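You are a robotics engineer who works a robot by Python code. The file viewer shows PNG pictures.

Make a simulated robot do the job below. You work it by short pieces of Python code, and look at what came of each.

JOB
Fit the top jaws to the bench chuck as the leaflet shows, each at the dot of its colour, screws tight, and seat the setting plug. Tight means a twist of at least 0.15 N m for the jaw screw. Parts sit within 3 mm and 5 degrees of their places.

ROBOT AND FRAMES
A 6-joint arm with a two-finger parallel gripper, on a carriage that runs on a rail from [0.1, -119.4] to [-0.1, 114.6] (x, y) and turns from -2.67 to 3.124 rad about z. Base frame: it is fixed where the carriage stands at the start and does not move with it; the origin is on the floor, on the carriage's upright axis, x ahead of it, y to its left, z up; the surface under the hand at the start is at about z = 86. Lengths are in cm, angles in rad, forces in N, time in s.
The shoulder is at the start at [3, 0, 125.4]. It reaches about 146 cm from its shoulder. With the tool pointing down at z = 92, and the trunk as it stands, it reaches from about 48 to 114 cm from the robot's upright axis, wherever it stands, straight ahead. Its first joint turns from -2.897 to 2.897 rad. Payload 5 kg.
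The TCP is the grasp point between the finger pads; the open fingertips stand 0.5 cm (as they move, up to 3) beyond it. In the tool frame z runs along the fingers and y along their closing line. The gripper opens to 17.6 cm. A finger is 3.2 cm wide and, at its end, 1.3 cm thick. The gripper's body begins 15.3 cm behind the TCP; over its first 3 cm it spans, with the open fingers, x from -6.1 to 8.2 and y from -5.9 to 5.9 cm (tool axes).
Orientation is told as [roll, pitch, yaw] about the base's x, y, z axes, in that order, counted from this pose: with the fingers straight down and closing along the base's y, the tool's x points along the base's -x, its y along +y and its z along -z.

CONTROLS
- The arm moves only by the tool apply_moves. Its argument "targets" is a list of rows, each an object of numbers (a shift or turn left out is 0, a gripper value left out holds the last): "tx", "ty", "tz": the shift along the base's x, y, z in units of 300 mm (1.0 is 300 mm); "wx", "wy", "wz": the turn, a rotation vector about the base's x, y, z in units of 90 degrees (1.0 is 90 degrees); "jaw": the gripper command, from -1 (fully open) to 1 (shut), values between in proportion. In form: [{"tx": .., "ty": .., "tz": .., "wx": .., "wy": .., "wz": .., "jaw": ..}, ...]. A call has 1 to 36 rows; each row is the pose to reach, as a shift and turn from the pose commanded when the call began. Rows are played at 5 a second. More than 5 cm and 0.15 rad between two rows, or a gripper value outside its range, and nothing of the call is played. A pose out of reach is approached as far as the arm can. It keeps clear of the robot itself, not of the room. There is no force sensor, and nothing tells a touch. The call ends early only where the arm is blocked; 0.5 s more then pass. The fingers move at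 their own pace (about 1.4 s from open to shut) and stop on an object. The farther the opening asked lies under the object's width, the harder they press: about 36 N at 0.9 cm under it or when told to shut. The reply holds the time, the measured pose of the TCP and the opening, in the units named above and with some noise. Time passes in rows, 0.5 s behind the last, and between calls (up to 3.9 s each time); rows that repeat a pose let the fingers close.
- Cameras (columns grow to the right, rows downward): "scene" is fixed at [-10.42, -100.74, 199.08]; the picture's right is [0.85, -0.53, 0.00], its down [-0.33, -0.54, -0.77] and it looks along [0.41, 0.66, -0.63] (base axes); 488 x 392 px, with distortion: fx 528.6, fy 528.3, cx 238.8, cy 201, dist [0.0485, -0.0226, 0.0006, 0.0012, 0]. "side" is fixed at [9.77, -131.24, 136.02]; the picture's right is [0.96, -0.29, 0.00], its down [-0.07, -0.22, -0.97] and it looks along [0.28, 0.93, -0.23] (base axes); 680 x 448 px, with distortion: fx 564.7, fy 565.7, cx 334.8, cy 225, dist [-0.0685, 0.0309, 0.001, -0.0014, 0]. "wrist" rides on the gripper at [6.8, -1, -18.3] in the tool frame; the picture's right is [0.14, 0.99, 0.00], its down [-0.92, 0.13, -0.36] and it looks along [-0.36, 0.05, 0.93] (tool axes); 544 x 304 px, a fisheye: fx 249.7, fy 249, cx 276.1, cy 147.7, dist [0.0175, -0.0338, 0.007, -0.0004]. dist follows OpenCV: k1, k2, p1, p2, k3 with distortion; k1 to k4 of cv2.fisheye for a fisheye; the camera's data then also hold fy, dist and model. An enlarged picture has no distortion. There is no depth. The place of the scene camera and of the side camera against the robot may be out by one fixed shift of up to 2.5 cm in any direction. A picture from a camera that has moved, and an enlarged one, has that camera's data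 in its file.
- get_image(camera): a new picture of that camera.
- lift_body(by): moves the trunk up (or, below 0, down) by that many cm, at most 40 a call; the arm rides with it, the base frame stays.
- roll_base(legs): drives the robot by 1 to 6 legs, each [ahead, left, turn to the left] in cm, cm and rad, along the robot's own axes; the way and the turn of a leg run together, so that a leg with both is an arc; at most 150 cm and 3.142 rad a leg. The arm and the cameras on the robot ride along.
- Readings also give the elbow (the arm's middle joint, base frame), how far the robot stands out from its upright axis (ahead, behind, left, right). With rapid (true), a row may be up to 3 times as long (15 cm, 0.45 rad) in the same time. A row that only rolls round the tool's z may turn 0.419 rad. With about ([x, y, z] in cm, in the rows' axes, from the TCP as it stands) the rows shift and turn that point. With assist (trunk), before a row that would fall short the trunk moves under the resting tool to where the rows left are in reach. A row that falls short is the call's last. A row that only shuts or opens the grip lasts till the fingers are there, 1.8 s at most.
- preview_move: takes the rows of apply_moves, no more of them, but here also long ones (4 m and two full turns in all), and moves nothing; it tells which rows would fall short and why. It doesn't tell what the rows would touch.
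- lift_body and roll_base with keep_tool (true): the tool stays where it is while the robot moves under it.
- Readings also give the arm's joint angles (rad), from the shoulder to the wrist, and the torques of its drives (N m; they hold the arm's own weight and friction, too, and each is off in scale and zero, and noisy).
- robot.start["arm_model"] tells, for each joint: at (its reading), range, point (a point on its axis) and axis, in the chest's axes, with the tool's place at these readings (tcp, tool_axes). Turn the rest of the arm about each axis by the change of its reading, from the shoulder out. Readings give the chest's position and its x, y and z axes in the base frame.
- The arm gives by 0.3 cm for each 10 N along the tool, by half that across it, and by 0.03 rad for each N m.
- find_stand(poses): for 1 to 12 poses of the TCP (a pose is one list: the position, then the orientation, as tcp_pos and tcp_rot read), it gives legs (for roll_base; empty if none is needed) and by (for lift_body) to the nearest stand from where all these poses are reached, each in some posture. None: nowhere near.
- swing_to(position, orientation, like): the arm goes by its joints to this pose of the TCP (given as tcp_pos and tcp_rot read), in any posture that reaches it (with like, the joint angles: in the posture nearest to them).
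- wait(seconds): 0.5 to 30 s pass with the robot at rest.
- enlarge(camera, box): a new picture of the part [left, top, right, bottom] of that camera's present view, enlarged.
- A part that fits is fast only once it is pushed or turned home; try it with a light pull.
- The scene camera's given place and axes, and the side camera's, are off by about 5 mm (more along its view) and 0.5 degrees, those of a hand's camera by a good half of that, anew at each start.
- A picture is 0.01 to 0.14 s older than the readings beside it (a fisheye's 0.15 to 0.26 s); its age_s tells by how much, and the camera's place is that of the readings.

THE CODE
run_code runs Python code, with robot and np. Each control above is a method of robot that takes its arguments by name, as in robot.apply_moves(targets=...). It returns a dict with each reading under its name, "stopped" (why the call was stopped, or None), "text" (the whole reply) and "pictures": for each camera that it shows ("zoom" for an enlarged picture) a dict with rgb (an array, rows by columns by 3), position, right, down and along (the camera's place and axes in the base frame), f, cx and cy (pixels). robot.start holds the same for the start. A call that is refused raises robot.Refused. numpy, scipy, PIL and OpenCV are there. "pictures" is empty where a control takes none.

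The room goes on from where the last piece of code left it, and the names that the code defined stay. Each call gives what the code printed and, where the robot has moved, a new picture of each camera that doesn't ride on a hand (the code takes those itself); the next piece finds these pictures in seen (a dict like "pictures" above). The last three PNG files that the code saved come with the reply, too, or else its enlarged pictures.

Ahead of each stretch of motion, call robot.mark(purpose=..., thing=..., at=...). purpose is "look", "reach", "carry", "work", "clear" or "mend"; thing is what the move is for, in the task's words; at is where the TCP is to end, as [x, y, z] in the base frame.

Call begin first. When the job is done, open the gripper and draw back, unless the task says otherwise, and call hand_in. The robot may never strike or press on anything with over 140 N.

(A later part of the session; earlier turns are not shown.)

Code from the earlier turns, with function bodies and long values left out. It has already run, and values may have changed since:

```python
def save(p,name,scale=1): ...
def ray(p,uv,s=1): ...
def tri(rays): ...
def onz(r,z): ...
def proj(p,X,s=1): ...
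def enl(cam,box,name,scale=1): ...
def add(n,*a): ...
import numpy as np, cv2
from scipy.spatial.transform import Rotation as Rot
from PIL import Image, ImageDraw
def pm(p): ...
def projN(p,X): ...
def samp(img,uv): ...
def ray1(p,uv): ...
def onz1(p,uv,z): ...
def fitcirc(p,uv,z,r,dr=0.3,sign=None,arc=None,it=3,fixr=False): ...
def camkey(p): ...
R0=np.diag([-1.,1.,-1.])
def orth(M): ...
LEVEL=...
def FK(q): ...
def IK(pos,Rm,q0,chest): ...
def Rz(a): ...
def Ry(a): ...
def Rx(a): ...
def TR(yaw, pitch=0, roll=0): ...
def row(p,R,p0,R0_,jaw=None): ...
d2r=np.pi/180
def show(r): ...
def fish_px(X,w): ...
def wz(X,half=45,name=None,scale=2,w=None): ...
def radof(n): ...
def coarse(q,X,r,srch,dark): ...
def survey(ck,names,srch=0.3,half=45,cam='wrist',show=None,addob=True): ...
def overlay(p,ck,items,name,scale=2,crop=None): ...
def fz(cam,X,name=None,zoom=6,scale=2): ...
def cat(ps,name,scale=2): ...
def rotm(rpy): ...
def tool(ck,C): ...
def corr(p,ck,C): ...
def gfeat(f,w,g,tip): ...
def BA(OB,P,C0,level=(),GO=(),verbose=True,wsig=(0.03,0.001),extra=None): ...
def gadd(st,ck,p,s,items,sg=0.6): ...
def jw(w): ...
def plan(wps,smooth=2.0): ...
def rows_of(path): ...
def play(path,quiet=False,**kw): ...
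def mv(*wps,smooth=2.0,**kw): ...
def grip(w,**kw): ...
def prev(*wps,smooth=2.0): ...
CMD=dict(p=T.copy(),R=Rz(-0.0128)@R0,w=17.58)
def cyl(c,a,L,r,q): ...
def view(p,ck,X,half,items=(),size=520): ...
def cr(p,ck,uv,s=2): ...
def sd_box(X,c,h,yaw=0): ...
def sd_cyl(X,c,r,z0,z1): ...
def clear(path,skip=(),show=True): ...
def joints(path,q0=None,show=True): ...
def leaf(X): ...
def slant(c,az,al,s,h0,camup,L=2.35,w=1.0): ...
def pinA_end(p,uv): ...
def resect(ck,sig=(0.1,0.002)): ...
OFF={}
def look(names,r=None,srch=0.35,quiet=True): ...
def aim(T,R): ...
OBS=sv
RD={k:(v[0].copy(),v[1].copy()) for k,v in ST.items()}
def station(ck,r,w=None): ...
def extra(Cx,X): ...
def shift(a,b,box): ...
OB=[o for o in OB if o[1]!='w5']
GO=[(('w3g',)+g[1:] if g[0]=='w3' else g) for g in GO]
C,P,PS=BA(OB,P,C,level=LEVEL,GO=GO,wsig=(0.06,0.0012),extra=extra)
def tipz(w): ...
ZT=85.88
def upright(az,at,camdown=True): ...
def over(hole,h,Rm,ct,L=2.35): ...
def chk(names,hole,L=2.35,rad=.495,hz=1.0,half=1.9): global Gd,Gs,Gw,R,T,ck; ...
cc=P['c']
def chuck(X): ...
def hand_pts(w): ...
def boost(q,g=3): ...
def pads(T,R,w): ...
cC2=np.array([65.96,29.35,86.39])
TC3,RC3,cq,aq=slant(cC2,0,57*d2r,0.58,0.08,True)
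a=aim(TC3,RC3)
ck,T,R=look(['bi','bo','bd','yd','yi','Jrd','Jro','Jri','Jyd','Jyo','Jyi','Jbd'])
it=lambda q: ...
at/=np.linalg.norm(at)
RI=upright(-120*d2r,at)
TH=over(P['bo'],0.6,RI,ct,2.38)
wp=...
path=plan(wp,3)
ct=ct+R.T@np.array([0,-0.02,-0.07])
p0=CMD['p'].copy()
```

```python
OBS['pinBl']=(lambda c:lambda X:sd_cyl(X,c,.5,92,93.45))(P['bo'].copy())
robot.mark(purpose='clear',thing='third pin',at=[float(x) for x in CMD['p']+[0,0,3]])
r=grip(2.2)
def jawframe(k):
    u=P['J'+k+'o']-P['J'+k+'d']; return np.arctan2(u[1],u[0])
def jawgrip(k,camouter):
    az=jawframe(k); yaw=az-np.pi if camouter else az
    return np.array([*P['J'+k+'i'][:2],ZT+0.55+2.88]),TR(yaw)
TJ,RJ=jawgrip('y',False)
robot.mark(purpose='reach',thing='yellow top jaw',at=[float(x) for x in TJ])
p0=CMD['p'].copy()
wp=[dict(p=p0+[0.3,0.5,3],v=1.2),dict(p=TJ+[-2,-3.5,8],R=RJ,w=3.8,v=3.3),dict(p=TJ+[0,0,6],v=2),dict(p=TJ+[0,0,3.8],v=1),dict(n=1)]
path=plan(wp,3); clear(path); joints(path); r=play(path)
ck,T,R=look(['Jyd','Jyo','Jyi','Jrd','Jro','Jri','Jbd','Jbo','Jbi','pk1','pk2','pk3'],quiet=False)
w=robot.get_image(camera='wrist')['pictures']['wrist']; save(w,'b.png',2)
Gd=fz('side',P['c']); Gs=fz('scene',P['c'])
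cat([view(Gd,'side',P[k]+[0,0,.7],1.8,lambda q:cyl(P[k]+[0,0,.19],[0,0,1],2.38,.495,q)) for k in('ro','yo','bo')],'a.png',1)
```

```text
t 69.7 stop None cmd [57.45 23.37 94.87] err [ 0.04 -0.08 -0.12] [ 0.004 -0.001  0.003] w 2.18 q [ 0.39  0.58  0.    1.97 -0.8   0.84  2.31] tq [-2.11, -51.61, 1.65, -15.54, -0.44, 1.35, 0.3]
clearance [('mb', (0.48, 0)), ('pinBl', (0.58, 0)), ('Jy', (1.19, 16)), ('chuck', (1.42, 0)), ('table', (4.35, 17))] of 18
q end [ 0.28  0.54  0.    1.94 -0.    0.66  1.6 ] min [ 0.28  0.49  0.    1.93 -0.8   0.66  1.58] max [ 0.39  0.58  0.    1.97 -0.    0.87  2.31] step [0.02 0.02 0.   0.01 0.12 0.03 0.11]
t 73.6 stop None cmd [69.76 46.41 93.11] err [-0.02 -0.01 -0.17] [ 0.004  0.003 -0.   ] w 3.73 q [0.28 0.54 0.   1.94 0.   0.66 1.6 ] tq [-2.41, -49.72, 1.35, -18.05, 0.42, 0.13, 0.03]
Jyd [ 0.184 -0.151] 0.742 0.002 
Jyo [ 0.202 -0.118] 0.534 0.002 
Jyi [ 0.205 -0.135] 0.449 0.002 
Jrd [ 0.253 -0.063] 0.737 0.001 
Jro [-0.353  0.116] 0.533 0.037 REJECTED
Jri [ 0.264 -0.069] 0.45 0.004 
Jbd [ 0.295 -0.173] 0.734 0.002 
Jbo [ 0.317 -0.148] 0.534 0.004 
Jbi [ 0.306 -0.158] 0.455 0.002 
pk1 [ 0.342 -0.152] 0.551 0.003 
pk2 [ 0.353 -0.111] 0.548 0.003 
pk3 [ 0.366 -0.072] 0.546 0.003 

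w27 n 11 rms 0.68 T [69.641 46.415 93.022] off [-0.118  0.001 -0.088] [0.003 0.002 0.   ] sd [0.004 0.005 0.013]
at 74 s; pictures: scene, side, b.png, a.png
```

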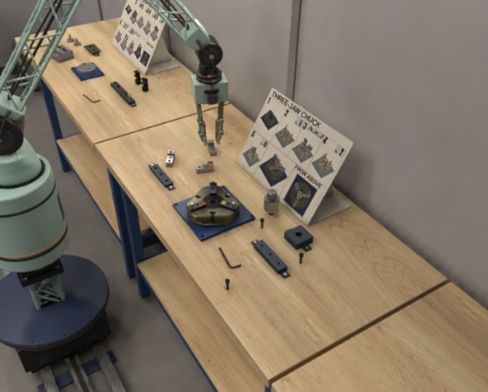

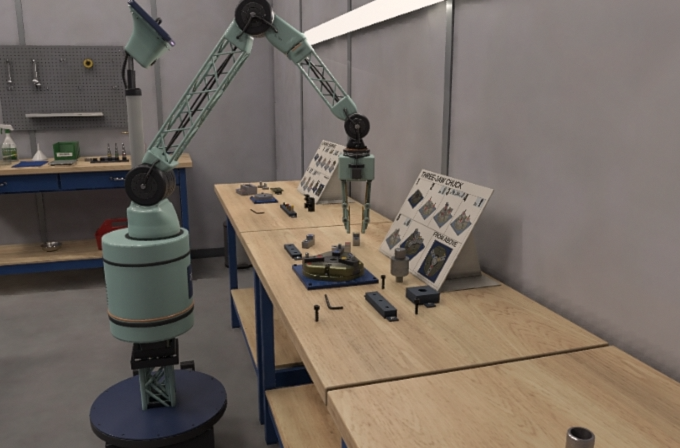

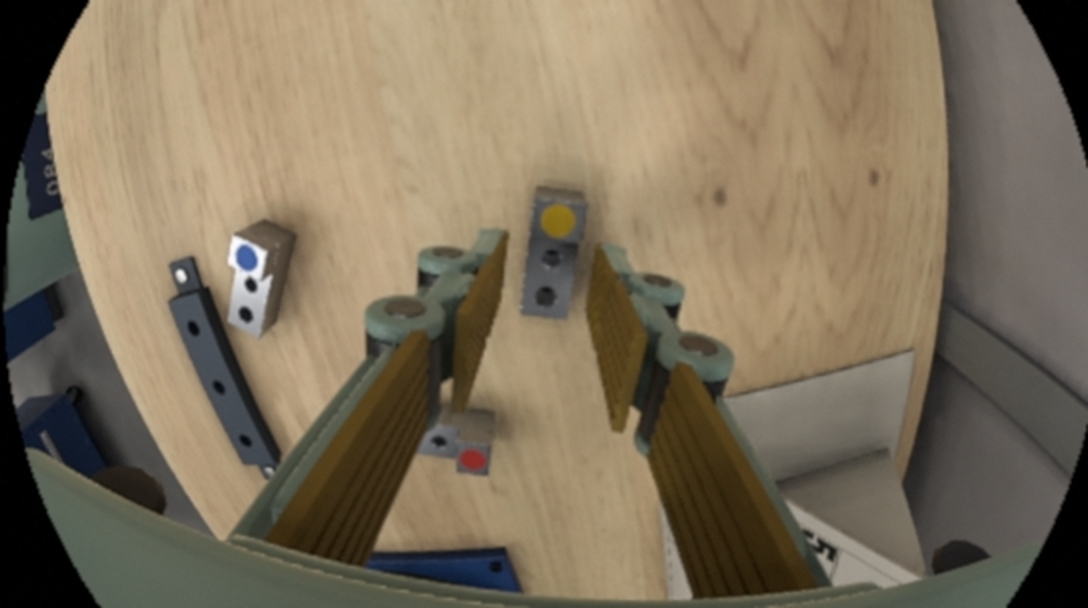

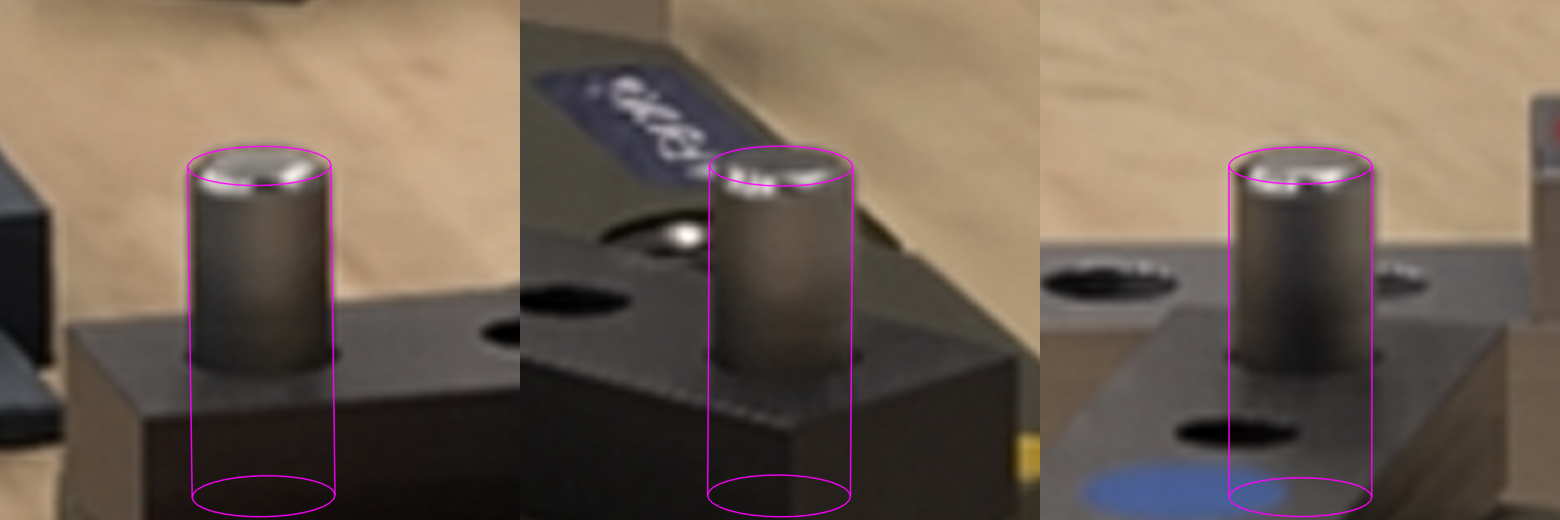

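```python
import time; t0=time.time()
Pold=dict(P)
C,P,PS=BA(OB,P,C,level=LEVEL,GO=GO,wsig=(0.07,0.0015),extra=extra,verbose=False); print(time.time()-t0)
print('mount',C['mount'],C['g'],C['tipw5'],C['tipw3g'])
for n in ['ro','bo','yo','c','pinB','Jyo','Jbo','s1','s3','rk1']: print(n,P[n],P[n]-Pold[n],PS[n])
for k in RD:
    if k!='w0': print(k,(tool(k,C)[0]-RD[k][0]).round(2),end=' ')
T,R=resect(ck)
```

```text
20.773865938186646
mount [ 0.232 -0.193  0.299 -0.     0.001  0.001] [1.582 1.718 1.881 4.547 9.543 0.084] [2.808 0.017] [ 2.836 -0.065]
ro [44.841 14.592 92.086] [ 0.019 -0.05   0.061] [0.015 0.014 0.023]
bo [56.244 21.197 92.087] [ 0.046 -0.054  0.057] [0.013 0.012 0.023]
yo [56.256  8.027 92.09 ] [ 0.032 -0.072  0.062] [0.014 0.015 0.023]
c [52.452 14.596 90.899] [ 0.04  -0.047  0.047] [0.013 0.013 0.023]
pinB [68.256 14.398 88.317] [ 0.055 -0.076  0.055] [0.044 0.069 0.048]
Jyo [69.235 44.485 88.159] [ 0.086 -0.028  0.047] [0.02  0.023 0.024]
Jbo [52.076 46.461 88.158] [ 0.061 -0.01   0.047] [0.019 0.024 0.023]
s1 [ 39.602 -16.037  89.777] [-0.017 -0.092  0.063] [0.03  0.047 0.038]
s3 [ 63.167 -18.64   89.768] [ 0.018 -0.118  0.063] [0.044 0.062 0.041]
rk1 [56.489 -8.032 87.861] [ 0.017 -0.096  0.059] [0.018 0.024 0.025]
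w1 [ 0.09  0.01 -0.13] w2 [-0.02 -0.02 -0.03] w5 [-0.03 -0.02  0.12] w11 [ 0.03 -0.05 -0.05] w12 [-0.04  0.07  0.09] w13 [ 0.16  0.01 -0.05] w14 [-0.05 -0.11  0.11] w15 [-0.03 -0.05  0.04] w16 [-0.06  0.02  0.09] w17 [ 0.   -0.09 -0.  ] w18 [-0.01  0.02 -0.03] w19 [ 0.09 -0.05  0.05] w20 [ 0.03 -0.1  -0.01] w21 [ 0.03 -0.1  -0.11] w22 [-0.03  0.04 -0.07] w23 [-0.14 -0.09  0.09] w24 [-0.05  0.05 -0.06] w25 [-0.   -0.02 -0.02] w26 [-0.02  0.    0.16] w27 [ 0.01 -0.02  0.03] w27 n 11 rms 0.33 T [69.747 46.384 92.967] off [-0.013 -0.03  -0.143] [ 0.003  0.003 -0.   ] sd [0.003 0.005 0.012]
at 74 s; pictures: none, as the robot has not moved
```

```python
ZT=85.94
def tipz(w): return 2.82 if w<4 else 2.82-0.0127*(w-4)**2
for k in 'rby': print(k,np.linalg.norm((P['J'+k+'o']-P['J'+k+'i'])[:2]),np.linalg.norm((P['J'+k+'d']-P['J'+k+'i'])[:2]),P['J'+k+'d'][2]-P['J'+k+'i'][2],P['J'+k+'i'][2]-ZT,np.linalg.norm(P[k+'o']-P[k+'i']))
def jawgrip(k,camouter):
    az=jawframe(k); yaw=az-np.pi if camouter else az
    return np.array([*P['J'+k+'i'][:2],ZT+0.55+2.82]),TR(yaw)
def inhand(k,ck,T,R):
    """fit the jaw's holes and dot in the hand camera; returns their tool coordinates"""
    import io,contextlib
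    with contextlib.redirect_stdout(io.StringIO()): o=survey(ck,['J'+k+x for x in 'oid'],srch=0.3,half=35,addob=False)
    out={}
    for n,(p,u) in o.items():
        X=onz1(corr(p,ck,C),u,P[n][2]); out[n[2]]=R.T@(X-T); print(n,'moved',(X-P[n]).round(3),'tool',out[n[2]])
    return out
TJ,RJ=jawgrip('y',False); a=aim(TJ,RJ)
r=mv(dict(p=a['p']+[0,0,1.5],R=a['R'],v=1.0),dict(p=a['p'],v=0.7),smooth=2)
r=grip(1.0)
ck,T,R=look(['Jrd','Jri','Jbd','Jbo','Jbi','pk1','pk2','pk3'])
H=inhand('y',ck,T,R)
Gw=wz(P['Jyi'],45,'a.png')
```

```text
r 1.9984540390099383 2.1377851899093456 1.2237996893567384 2.2176169492514077 1.9988825314206462
b 1.9980075971550322 2.13764142702687 1.2255145337209399 2.2189008654248283 1.999730910266759
y 1.99803237587285 2.130800916007582 1.2235803789926507 2.2198909321461855 1.990778002019198
t 75.5 stop None cmd [69.87 46.42 89.45] err [ 0.07  0.09 -0.16] [ 0.002 -0.002 -0.003] w 3.73 q [ 0.27  0.58  0.    1.96 -0.    0.59  1.6 ] tq [-3.17, -51.54, -0.03, -15.14, 0.58, -0.05, 0.11]
t 76.3 stop None cmd [69.87 46.42 89.45] err [ 0.08  0.1  -0.18] [ 0.002 -0.002 -0.003] w 2.39 q [ 0.27  0.58  0.    1.96 -0.    0.59  1.6 ] tq [-1.39, -53.06, 2.16, -16.03, 0.53, 0.29, 0.06]
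used ['Jrd', 'Jri', 'Jbd', 'Jbo', 'Jbi', 'pk1', 'pk2', 'pk3']
w28 n 8 rms 0.47 T [69.877 46.512 89.3  ] off [ 0.011  0.097 -0.152] [ 0.001 -0.002 -0.001] sd [0.007 0.011 0.011]
Jyo moved [-0.036  0.009  0.   ] tool [-2.128 -0.018  1.142]
Jyi moved [-0.032  0.007  0.   ] tool [-0.131 -0.021  1.14 ]
Jyd moved [-0.033  0.001  0.   ] tool [ 1.993 -0.01  -0.084]
at 76 s; pictures: scene, side, a.png
```

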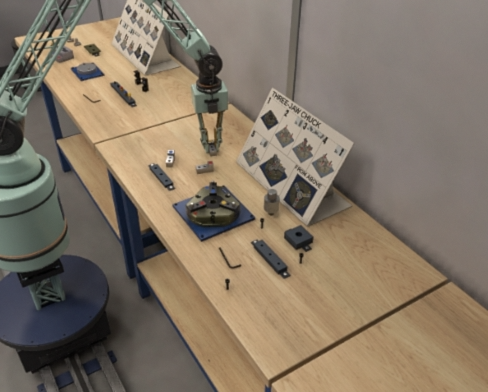

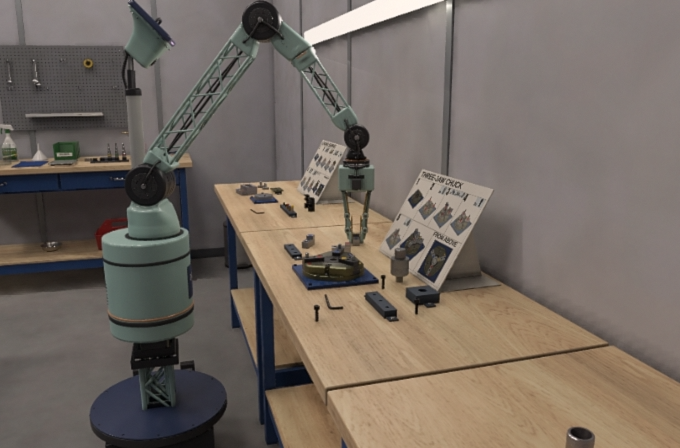

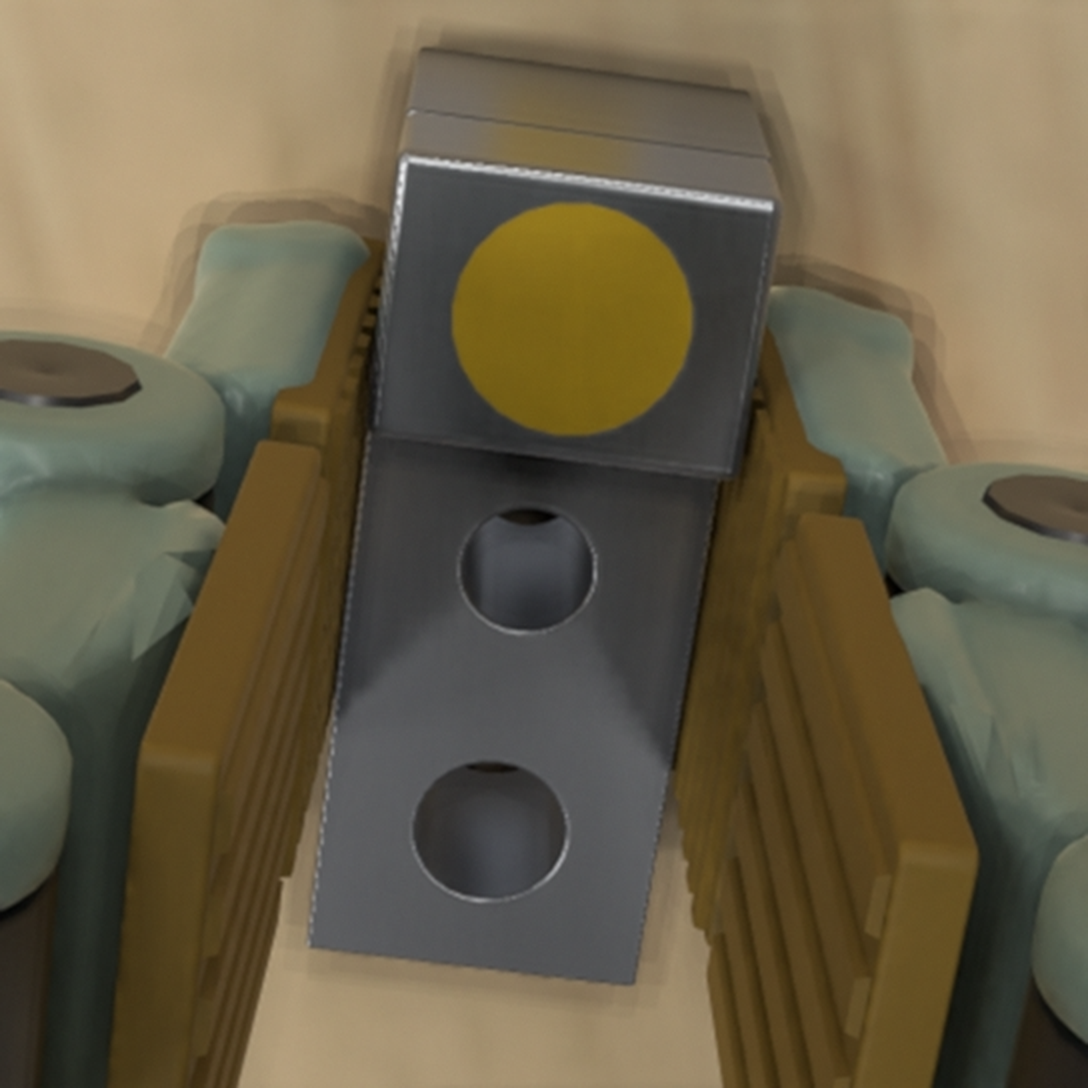

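```python
def jawplace(k,H,h):
    u=P[k+'o']-cc; az=np.arctan2(*( (P[k+'o']-P[k+'d'])[1::-1])); v=H['o']-H['d']
    azt=np.arctan2(v[1],-v[0])   # azimuth of the jaw's outward line at yaw 0
    R=TR(az-azt); return P[k+'o']+[0,0,2.2+h]-R@H['o'],R
def jawlines(T,R,H):
    ex=H['o']-H['i']; ex/=np.linalg.norm(ex); ez=np.array([0,0,-1.]); ey=np.cross(ez,ex); f=lambda x,y,z:T+R@(H['i']+ex*x+ey*y+ez*z)
    o=[[f(x,y,z) for x,y in((3.14,1.2),(3.14,-1.2),(-3.05,-1.2),(-3.05,1.2),(3.14,1.2))] for z in(0,-2.2)]
    return o+[(f(2,0,0),.53),(f(2,0,-2.2),.53),(f(0,0,0),.45)]
def jchk(k,names):
    global ck,T,R
    ck,T,R=look(names); b=T+R@(H['o']+[0,0,2.2]); bi=T+R@(H['i']+[0,0,2.2]); print('outer',b-P[k+'o'],'inner',bi-P[k+'i'],'tilt',R[:,2])
    X=(P[k+'o']+P[k+'i'])/2+[0,0,2]; V=((fz('side',X),'side'),(fz('scene',X),'scene'),(wz(X,40),ck))
    it=lambda q:jawlines(T,R,H)+[(P[k+'o']+[0,0,1.38],.4)]
    A=[view(p,kk,X,3.6,it) for p,kk in V]; B=[view(p,kk,X,3.6) for p,kk in V]
    Image.fromarray(np.vstack([np.hstack([a_['rgb'] for a_ in A]),np.hstack([a_['rgb'] for a_ in B])])).save('a.png')
    return b-P[k+'o']
cc=P['c']; OBS.pop('Jy')
TH,RH=jawplace('y',H,1.38+0.4); print(TH,Rot.from_matrix(RH@R0.T).as_rotvec())
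robot.mark(purpose='carry',thing='yellow top jaw',at=[float(x) for x in TH-[0,0,1.78]])
p0=CMD['p'].copy()
wp=[dict(p=p0+[0,0,1.5],v=1),dict(p=p0+[-1.5,-3,9.5],v=3),dict(p=TH+[0.8,2,1.8],R=RH,v=3.8),dict(p=TH+[0,0,1.0],v=1.2),dict(p=TH+[0,0,0.08],v=0.5),dict(n=1)]
path=plan(wp,3); clear(path); r=play(path)
e=jchk('y',['ri','rd','bi','bd','c','rk1','rk2','rk3'])
```

```text
[55.201  9.876 97.212] [ 0.     0.    -1.044]
clearance [('table', (0.88, 0)), ('pinY', (1.04, 21)), ('my', (2.44, 20)), ('pinBl', (2.75, 12)), ('chuck', (3.62, 20))] of 22
t 80.9 stop None cmd [55.2   9.88 97.29] err [-0.04 -0.02 -0.25] [-0.002  0.001 -0.   ] w 2.39 q [ 0.81  0.58  0.    1.74 -0.    0.82  0.22] tq [-3.23, -58.73, 0.58, -19.04, 0.38, 0.16, 0.19]
used ['ri', 'rd', 'bi', 'bd', 'c']
w29 n 5 rms 0.44 T [55.171  9.833 97.111] off [-0.03  -0.043 -0.181] [-0.002  0.001  0.   ] sd [0.012 0.011 0.018]
outer [-0.031 -0.05   1.683] inner [-0.043 -0.05   1.684] tilt [-0.001 -0.002 -1.   ]
at 81 s; pictures: scene, side, a.png
```

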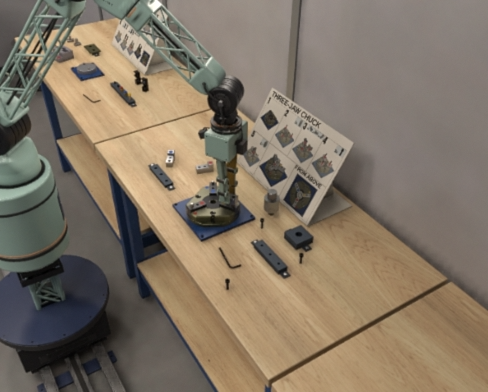

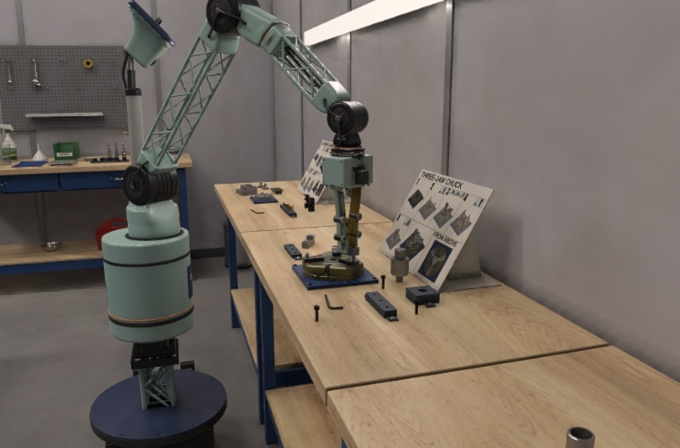

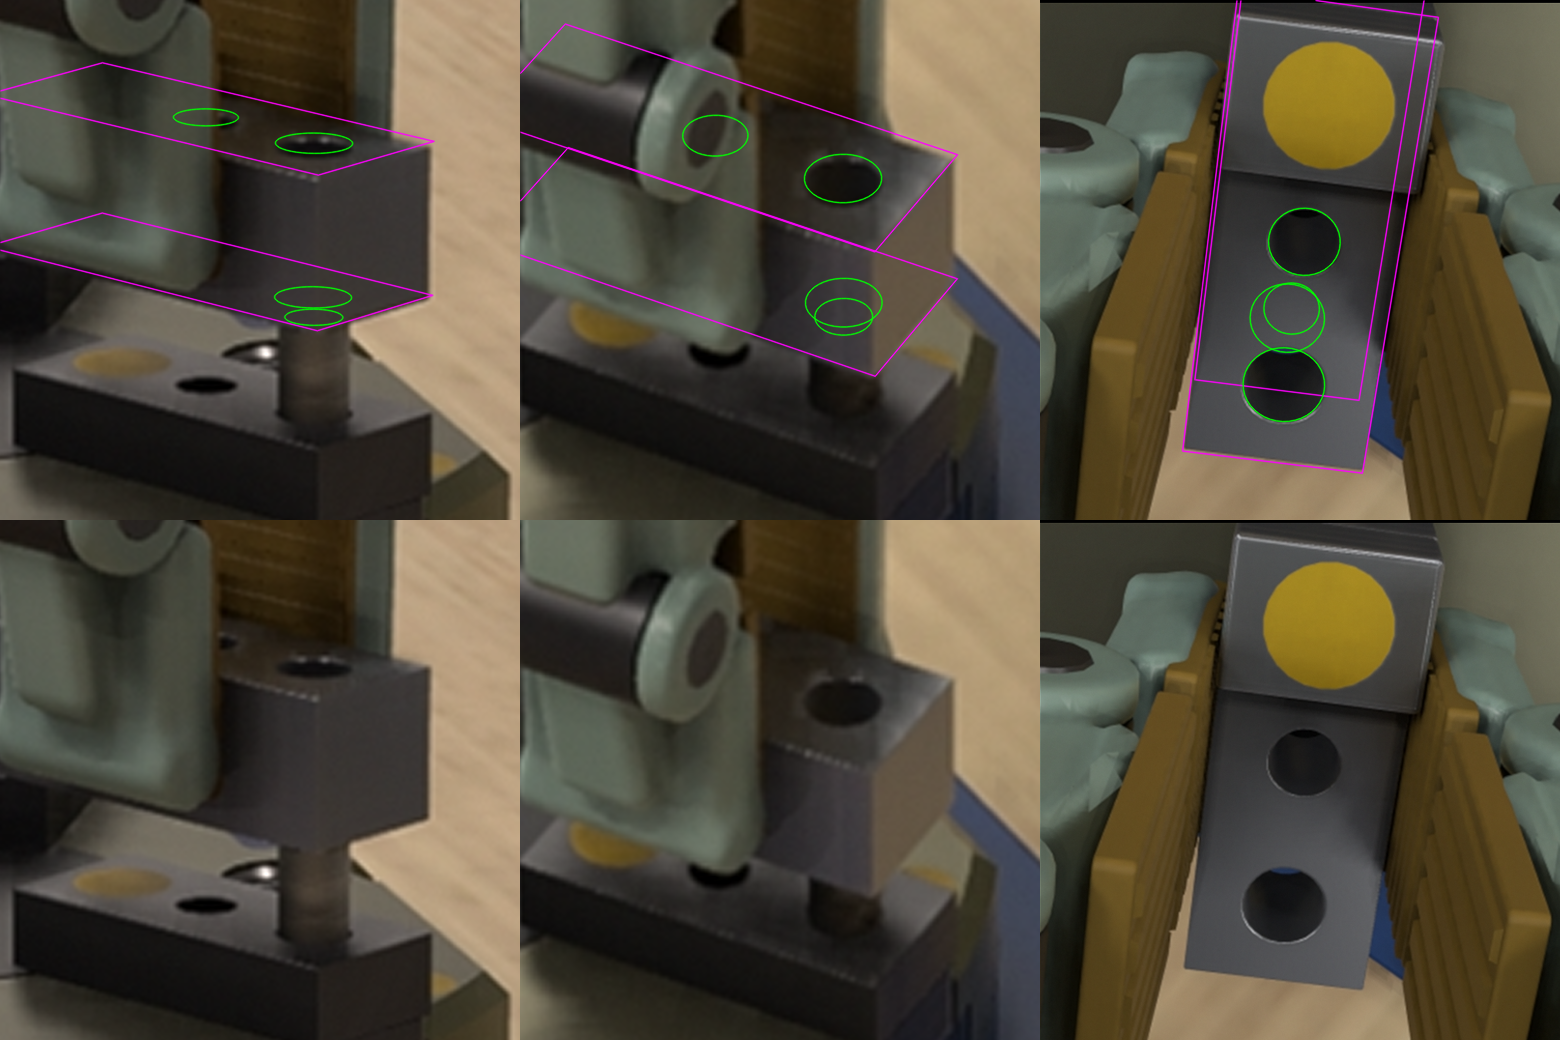

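```python
def jawdown(e):
    p0=CMD['p'].copy(); lat=np.array([-e[0],-e[1],0]); z0=OFF['p'][2]
    r=mv(dict(p=p0+lat+[0,0,-0.15],n=1),dict(p=p0+lat+[0,0,-(e[2]-1.38)-0.6],v=0.25),smooth=1.2)
    if r['tcp_pos'][2]-CMD['p'][2]-z0>0.42: print('resisted'); return
    r=mv(dict(p=p0+lat+[0,0,-e[2]-0.2],v=0.4),dict(n=0.6),smooth=1.2)
jawdown(e)
e=jchk('y',['ri','rd','bi','bd','c'])
```

```text
t 82.5 stop None cmd [55.23  9.93 96.39] err [-0.1   0.08 -0.23] [-0.001  0.002 -0.   ] w 2.39 q [ 0.81  0.59  0.    1.75 -0.    0.8   0.22] tq [-2.21, -57.18, 2.5, -19.53, 0.42, -0.04, 0.15]
t 83.6 stop None cmd [55.23  9.93 95.41] err [ 0.07 -0.03  0.07] [ 0.  0. -0.] w 2.39 q [0.81 0.6  0.   1.75 0.   0.79 0.22] tq [-1.19, -54.62, 1.74, -18.8, -0.2, -0.03, -0.06]
used ['ri', 'rd', 'bi', 'bd', 'c']
w30 n 5 rms 0.49 T [55.162  9.884 95.452] off [-0.07  -0.042  0.043] [ 0.     0.    -0.001] sd [0.009 0.008 0.017]
outer [-0.04   0.008  0.02 ] inner [-0.051  0.009  0.025] tilt [-0.  0. -1.]
at 84 s; pictures: scene, side, a.png
```

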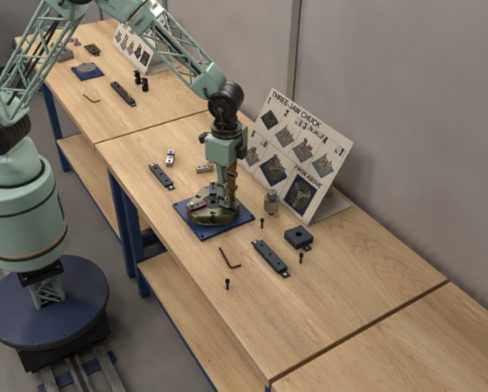

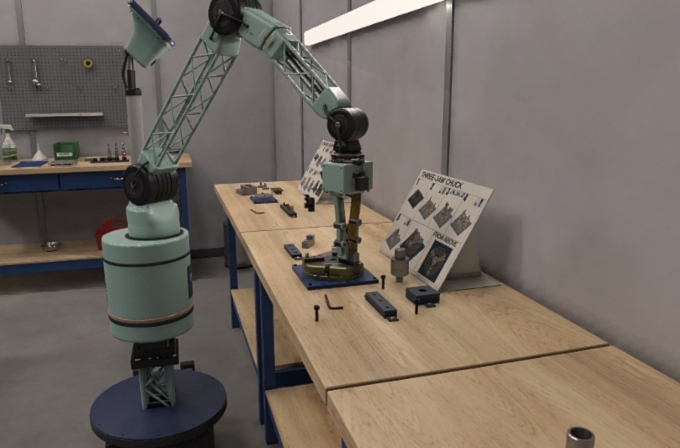

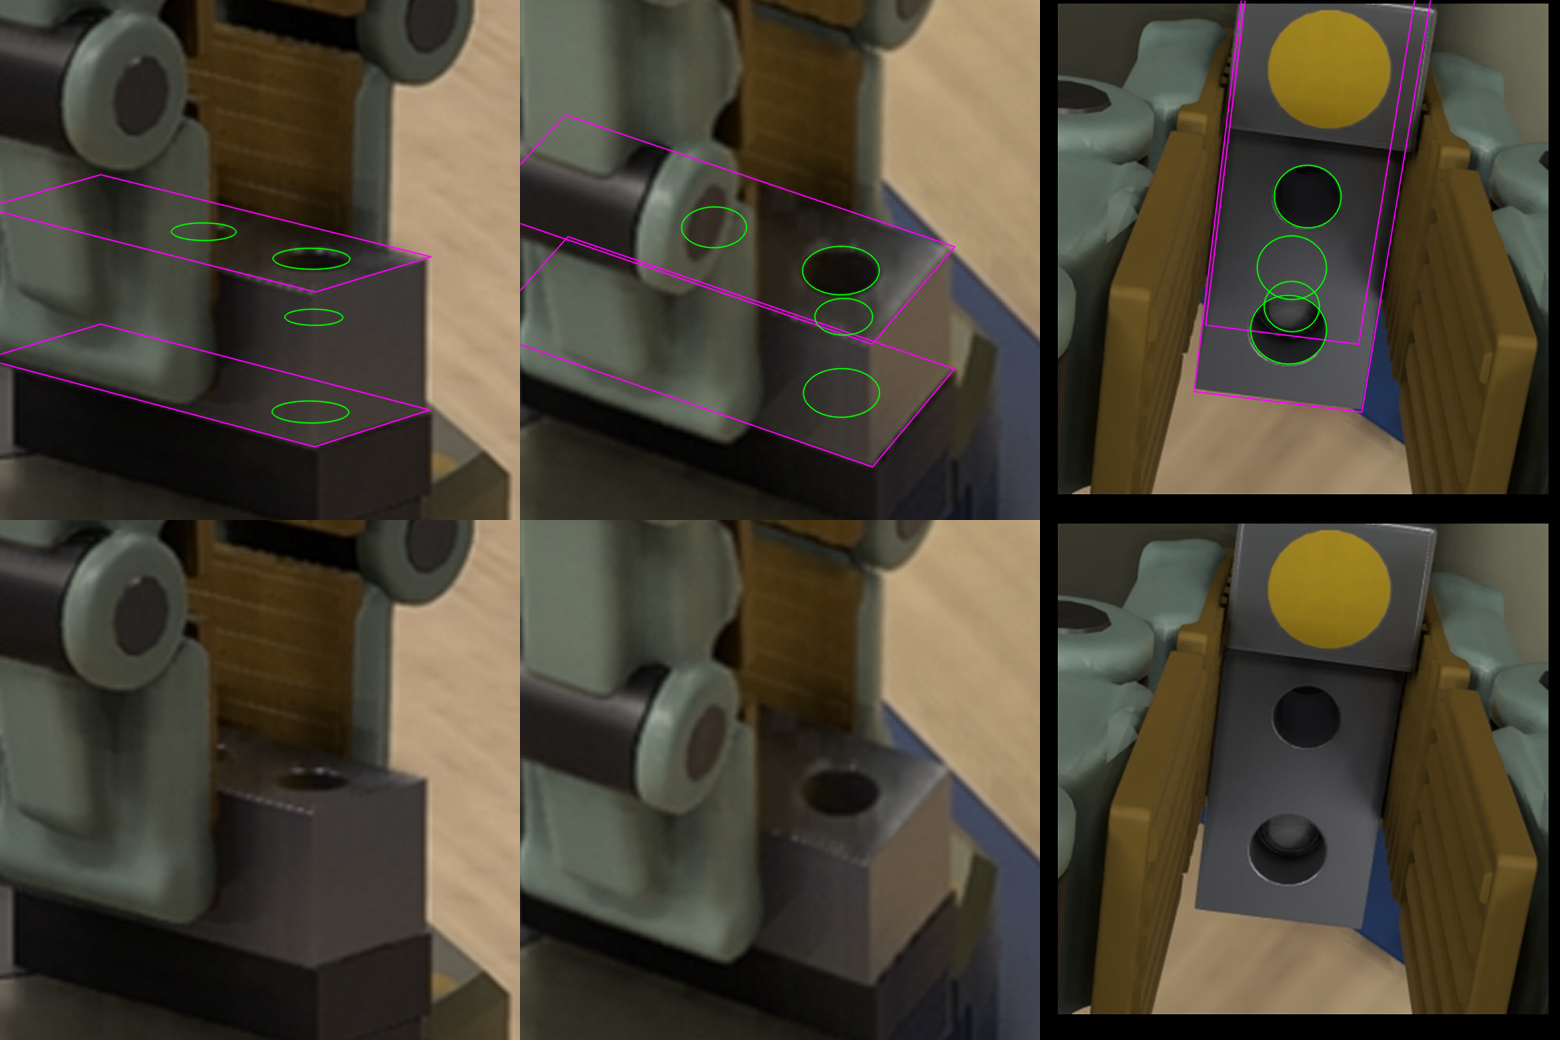

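```python
def addjaw(k):
    u=P[k+'o']-P[k+'d']; yaw=np.arctan2(u[1],u[0]); c=P[k+'i']+[0,0,1.1]; s=P[k+'i']+Rz(yaw)@np.array([-2.14,0,2.81])
    OBS['T'+k]=(lambda c,s,yaw:lambda X:np.minimum(sd_box(X,c,np.array([3.1,1.2,1.1]),yaw),sd_box(X,s,np.array([.92,1.2,.61]),yaw)))(c,s,yaw)
def jawrelease(e):
    p0=CMD['p'].copy()
    r=mv(dict(p=p0+[-e[0],-e[1],0.12],n=1.2),dict(n=0.8),dict(w=3.8,n=2),smooth=0.5)
def tojaw(k,camouter,name):
    TJ,RJ=jawgrip(k,camouter)
    robot.mark(purpose='reach',thing=name,at=[float(x) for x in TJ]); p0=CMD['p'].copy()
    d=TJ-p0; d[2]=0; d/=np.linalg.norm(d)
    wp=[dict(p=p0+[0,0,2],v=1.2),dict(p=p0+[0,0,5.2],v=2.2),dict(p=np.r_[(TJ-2*d)[:2],99.5],R=RJ,v=3.8),dict(p=TJ+[0,0,6],v=2.4),dict(p=TJ+[0,0,3.8],v=1),dict(n=1)]
    path=plan(wp,3); clear(path); joints(path); return path
robot.mark(purpose='clear',thing='yellow top jaw',at=[float(x) for x in CMD['p']+[0,0,5]])
jawrelease(e); addjaw('y'); OBS.pop('pinY')
r=play(tojaw('r',True,'red top jaw'))
ck,T,R=look(['Jrd','Jro','Jri','Jbd','Jbo','Jbi','pk1','pk2','pk3','bd','bi','rd'])
X=P['yi']+[0,0,2]; cat([view(fz('side',X),'side',X,4.5),view(fz('scene',X),'scene',X,4.5,[(P['yi']+[0,0,2.2],.45),(P['yo']+[0,0,2.2],.53)]),view(wz(P['Jri'],45),ck,P['Jri'],4.5)],'a.png',1)
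```

```text
t 85.3 stop None cmd [55.27  9.92 95.53] err [ 0.04  0.01 -0.16] [-0.002  0.002  0.001] w 3.76 q [ 0.81  0.6   0.    1.75 -0.    0.79  0.22] tq [-3.16, -55.43, 0.78, -18.22, 0.18, 0.14, 0.03]
clearance [('Ty', (0.6, 0)), ('my', (1.11, 0)), ('Jr', (1.24, 17)), ('chuck', (2.11, 0)), ('pinBl', (3.84, 7))] of 18
q end [ 0.46  0.5   0.    2.03 -0.    0.61 -0.17] min [ 0.46  0.44  0.    1.73 -0.    0.61 -0.18] max [ 0.81  0.6   0.    2.03 -0.    0.86  0.22] step [0.05 0.02 0.   0.05 0.   0.03 0.07]
t 89.2 stop None cmd [61.45 36.68 93.11] err [ 0.09  0.09 -0.21] [-0.002 -0.002 -0.007] w 3.76 q [ 0.45  0.5   0.    2.03 -0.    0.61 -0.16] tq [-1.42, -48.96, 1.3, -14.24, 0.35, -0.01, 0.13]
used ['Jrd', 'Jro', 'Jri', 'Jbd', 'Jbo', 'Jbi', 'bd', 'bi', 'rd']
w31 n 9 rms 0.64 T [61.54  36.686 92.877] off [ 0.086  0.002 -0.233] [-0.002 -0.001 -0.005] sd [0.004 0.004 0.007]
at 89 s; pictures: scene, side, a.png
```

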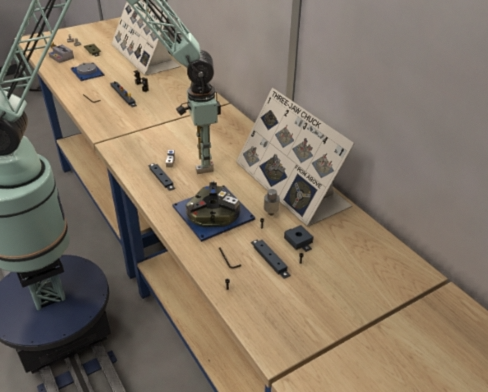

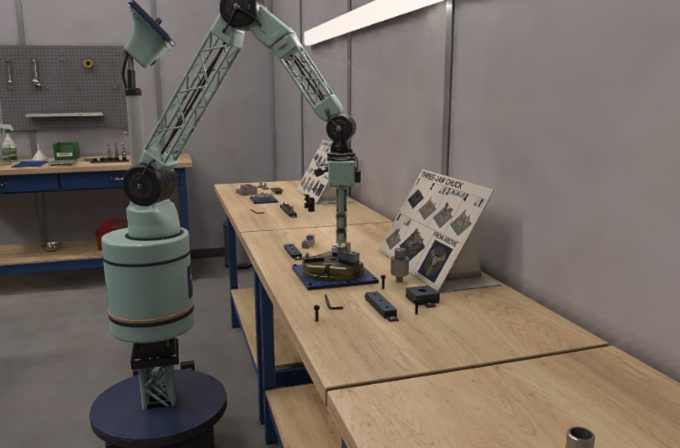

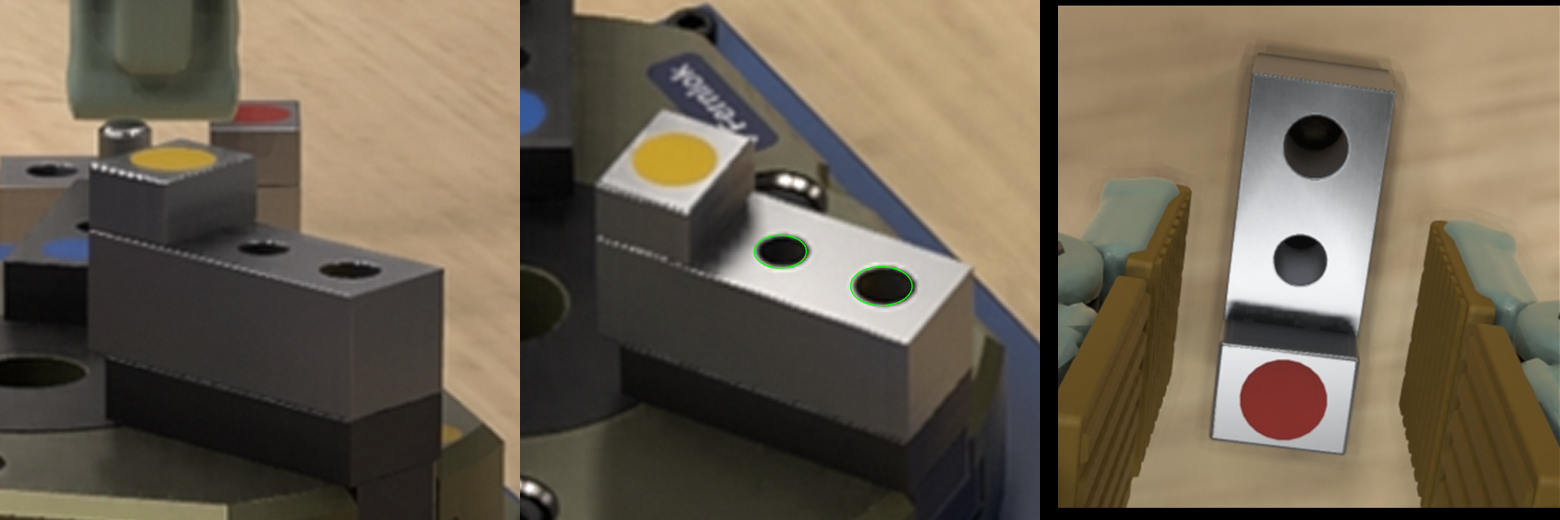

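```python
def jawpick(k,camouter,names):
    global ck,T,R,H
    TJ,RJ=jawgrip(k,camouter); a=aim(TJ,RJ)
    r=mv(dict(p=a['p']+[0,0,1.5],R=a['R'],v=1.0),dict(p=a['p'],v=0.7),smooth=2)
    r=grip(1.0)
    ck,T,R=look(names); H=inhand(k,ck,T,R); OBS.pop('J'+k)
    assert abs(r['grip_width']-2.39)<0.1
jawpick('r',True,['Jbd','Jbo','Jbi','bd','bi','rd','ri'])
TH,RH=jawplace('r',H,1.38+0.4); print(TH,Rot.from_matrix(RH@R0.T).as_rotvec())
robot.mark(purpose='carry',thing='red top jaw',at=[float(x) for x in TH-[0,0,1.78]])
p0=CMD['p'].copy()
wp=[dict(p=p0+[0,0,1.5],v=1),dict(p=p0+[-3,-1,9.7],v=3),dict(p=TH+[0.3,2.5,1.9],R=RH,v=3.8),dict(p=TH+[0,0,1.0],v=1.2),dict(p=TH+[0,0,0.15],v=0.5),dict(n=1)]
path=plan(wp,3); clear(path); r=play(path)
e=jchk('r',['bi','bd','rk1','rk2','rk3','pk1','pk2','pk3','Jbd','Jbo'])
```

```text
t 91.0 stop None cmd [61.37 36.68 89.54] err [ 0.   -0.06 -0.18] [-0.004 -0.002 -0.003] w 3.76 q [ 0.46  0.54  0.    2.06 -0.    0.54 -0.18] tq [-1.4, -48.47, 1.9, -14.04, 0.51, 0.13, -0.28]
t 91.7 stop None cmd [61.37 36.68 89.54] err [-0.03 -0.05 -0.16] [-0.     0.003 -0.001] w 2.41 q [ 0.46  0.54  0.    2.05  0.    0.55 -0.18] tq [-2.72, -48.72, 0.78, -14.37, 0.42, 0.17, -0.18]
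used ['Jbd', 'Jbo', 'Jbi', 'bd', 'bi', 'rd', 'ri']
w32 n 7 rms 0.33 T [61.3   36.713 89.427] off [-0.067  0.03  -0.116] [-0.     0.003 -0.003] sd [0.003 0.013 0.009]
Jri moved [-0.058 -0.026  0.   ] tool [-0.113 -0.025  1.269]
Jrd moved [-0.06  -0.012  0.   ] tool [-2.239 -0.02   0.036]
Traceback (most recent call last):
  File "code60", line 10, in <module>
    TH,RH=jawplace('r',H,1.38+0.4); print(TH,Rot.from_matrix(RH@R0.T).as_rotvec())
          ~~~~~~~~^^^^^^^^^^^^^^^^
  File "code57", line 3, in jawplace
    u=P[k+'o']-cc; az=np.arctan2(*( (P[k+'o']-P[k+'d'])[1::-1])); v=H['o']-H['d']
                                                                    ~^^^^^
KeyError: 'o'
at 92 s; pictures: scene, side, 460_zoom.png, 462_zoom.png, 463_zoom.png
```

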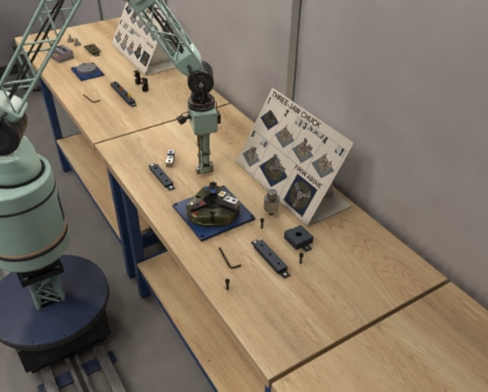

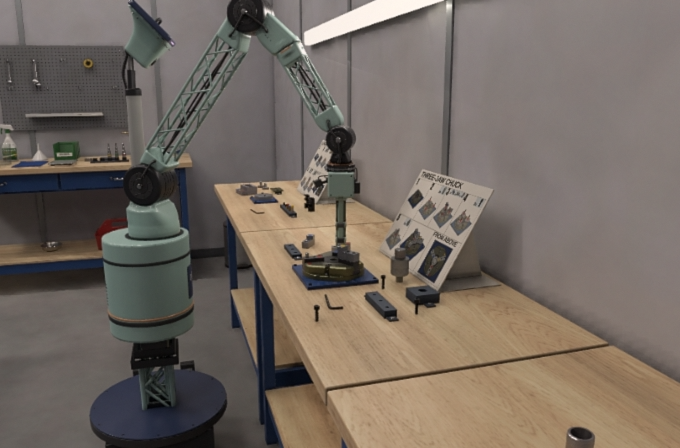

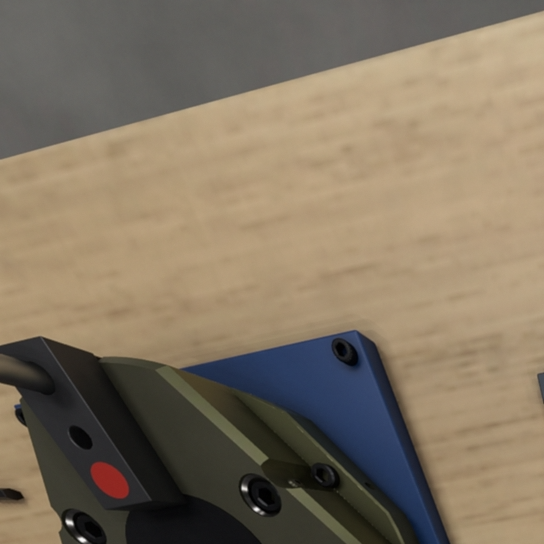

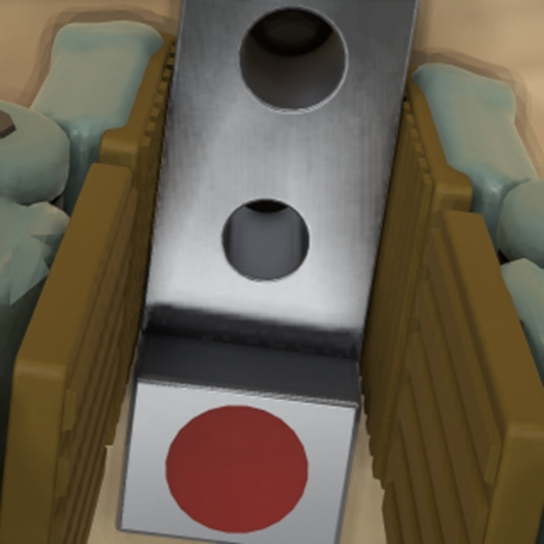

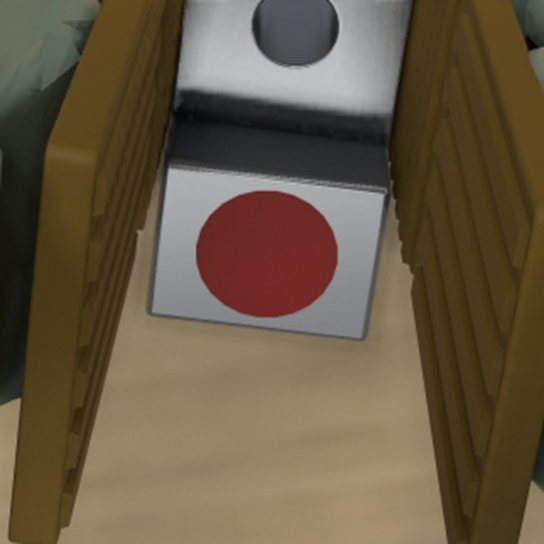

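```python
def inhand(k,ck,T,R):
    import io,contextlib
    out={}
    for x in 'oid':
        n='J'+k+x
        with contextlib.redirect_stdout(io.StringIO()): o=survey(ck,[n],srch=0.3,half=35,addob=False)
        p,u=o[n]; X=onz1(corr(p,ck,C),u,P[n][2]); out[x]=R.T@(X-T); print(n,'moved',(X-P[n]).round(3),'tool',out[x])
    return out
H=inhand('r',ck,T,R)
TH,RH=jawplace('r',H,1.38+0.4); print(TH,Rot.from_matrix(RH@R0.T).as_rotvec())
robot.mark(purpose='carry',thing='red top jaw',at=[float(x) for x in TH-[0,0,1.78]])
p0=CMD['p'].copy()
wp=[dict(p=p0+[0,0,1.5],v=1),dict(p=p0+[-3,-1,9.7],v=3),dict(p=TH+[0.3,2.5,1.9],R=RH,v=3.8),dict(p=TH+[0,0,1.0],v=1.2),dict(p=TH+[0,0,0.15],v=0.5),dict(n=1)]
path=plan(wp,3); clear(path); r=play(path)
e=jchk('r',['bi','bd','rk1','rk2','rk3','pk1','pk2','pk3','Jbd','Jbo'])
```

```text
Jro moved [-0.054 -0.019  0.   ] tool [ 1.884 -0.015  1.277]
Jri moved [-0.058 -0.025  0.   ] tool [-0.112 -0.024  1.269]
Jrd moved [-0.06  -0.012  0.   ] tool [-2.239 -0.02   0.036]
[46.726 14.609 97.344] [0.    0.    0.001]
clearance [('table', (0.97, 0)), ('pinR', (1.22, 17)), ('mr', (2.64, 17)), ('chuck', (3.82, 17)), ('pinBl', (4.32, 9))] of 19
t 95.7 stop None cmd [46.73 14.61 97.49] err [ 0.04 -0.01 -0.12] [ 0.004  0.001 -0.   ] w 2.41 q [ 0.85  0.47  0.    1.95  0.    0.72 -0.87] tq [-2.09, -50.17, 1.34, -17.08, 0.83, 0.08, 0.01]
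used ['bi', 'rk1', 'rk2', 'rk3', 'pk1', 'pk2', 'pk3', 'Jbd', 'Jbo']
w33 n 9 rms 0.22 T [46.783 14.56  97.313] off [ 0.057 -0.049 -0.181] [ 0.002  0.001 -0.001] sd [0.011 0.007 0.008]
outer [ 0.053 -0.042  1.752] inner [ 0.05  -0.05   1.755] tilt [-0.001  0.002 -1.   ]
at 96 s; pictures: scene, side, a.png
```

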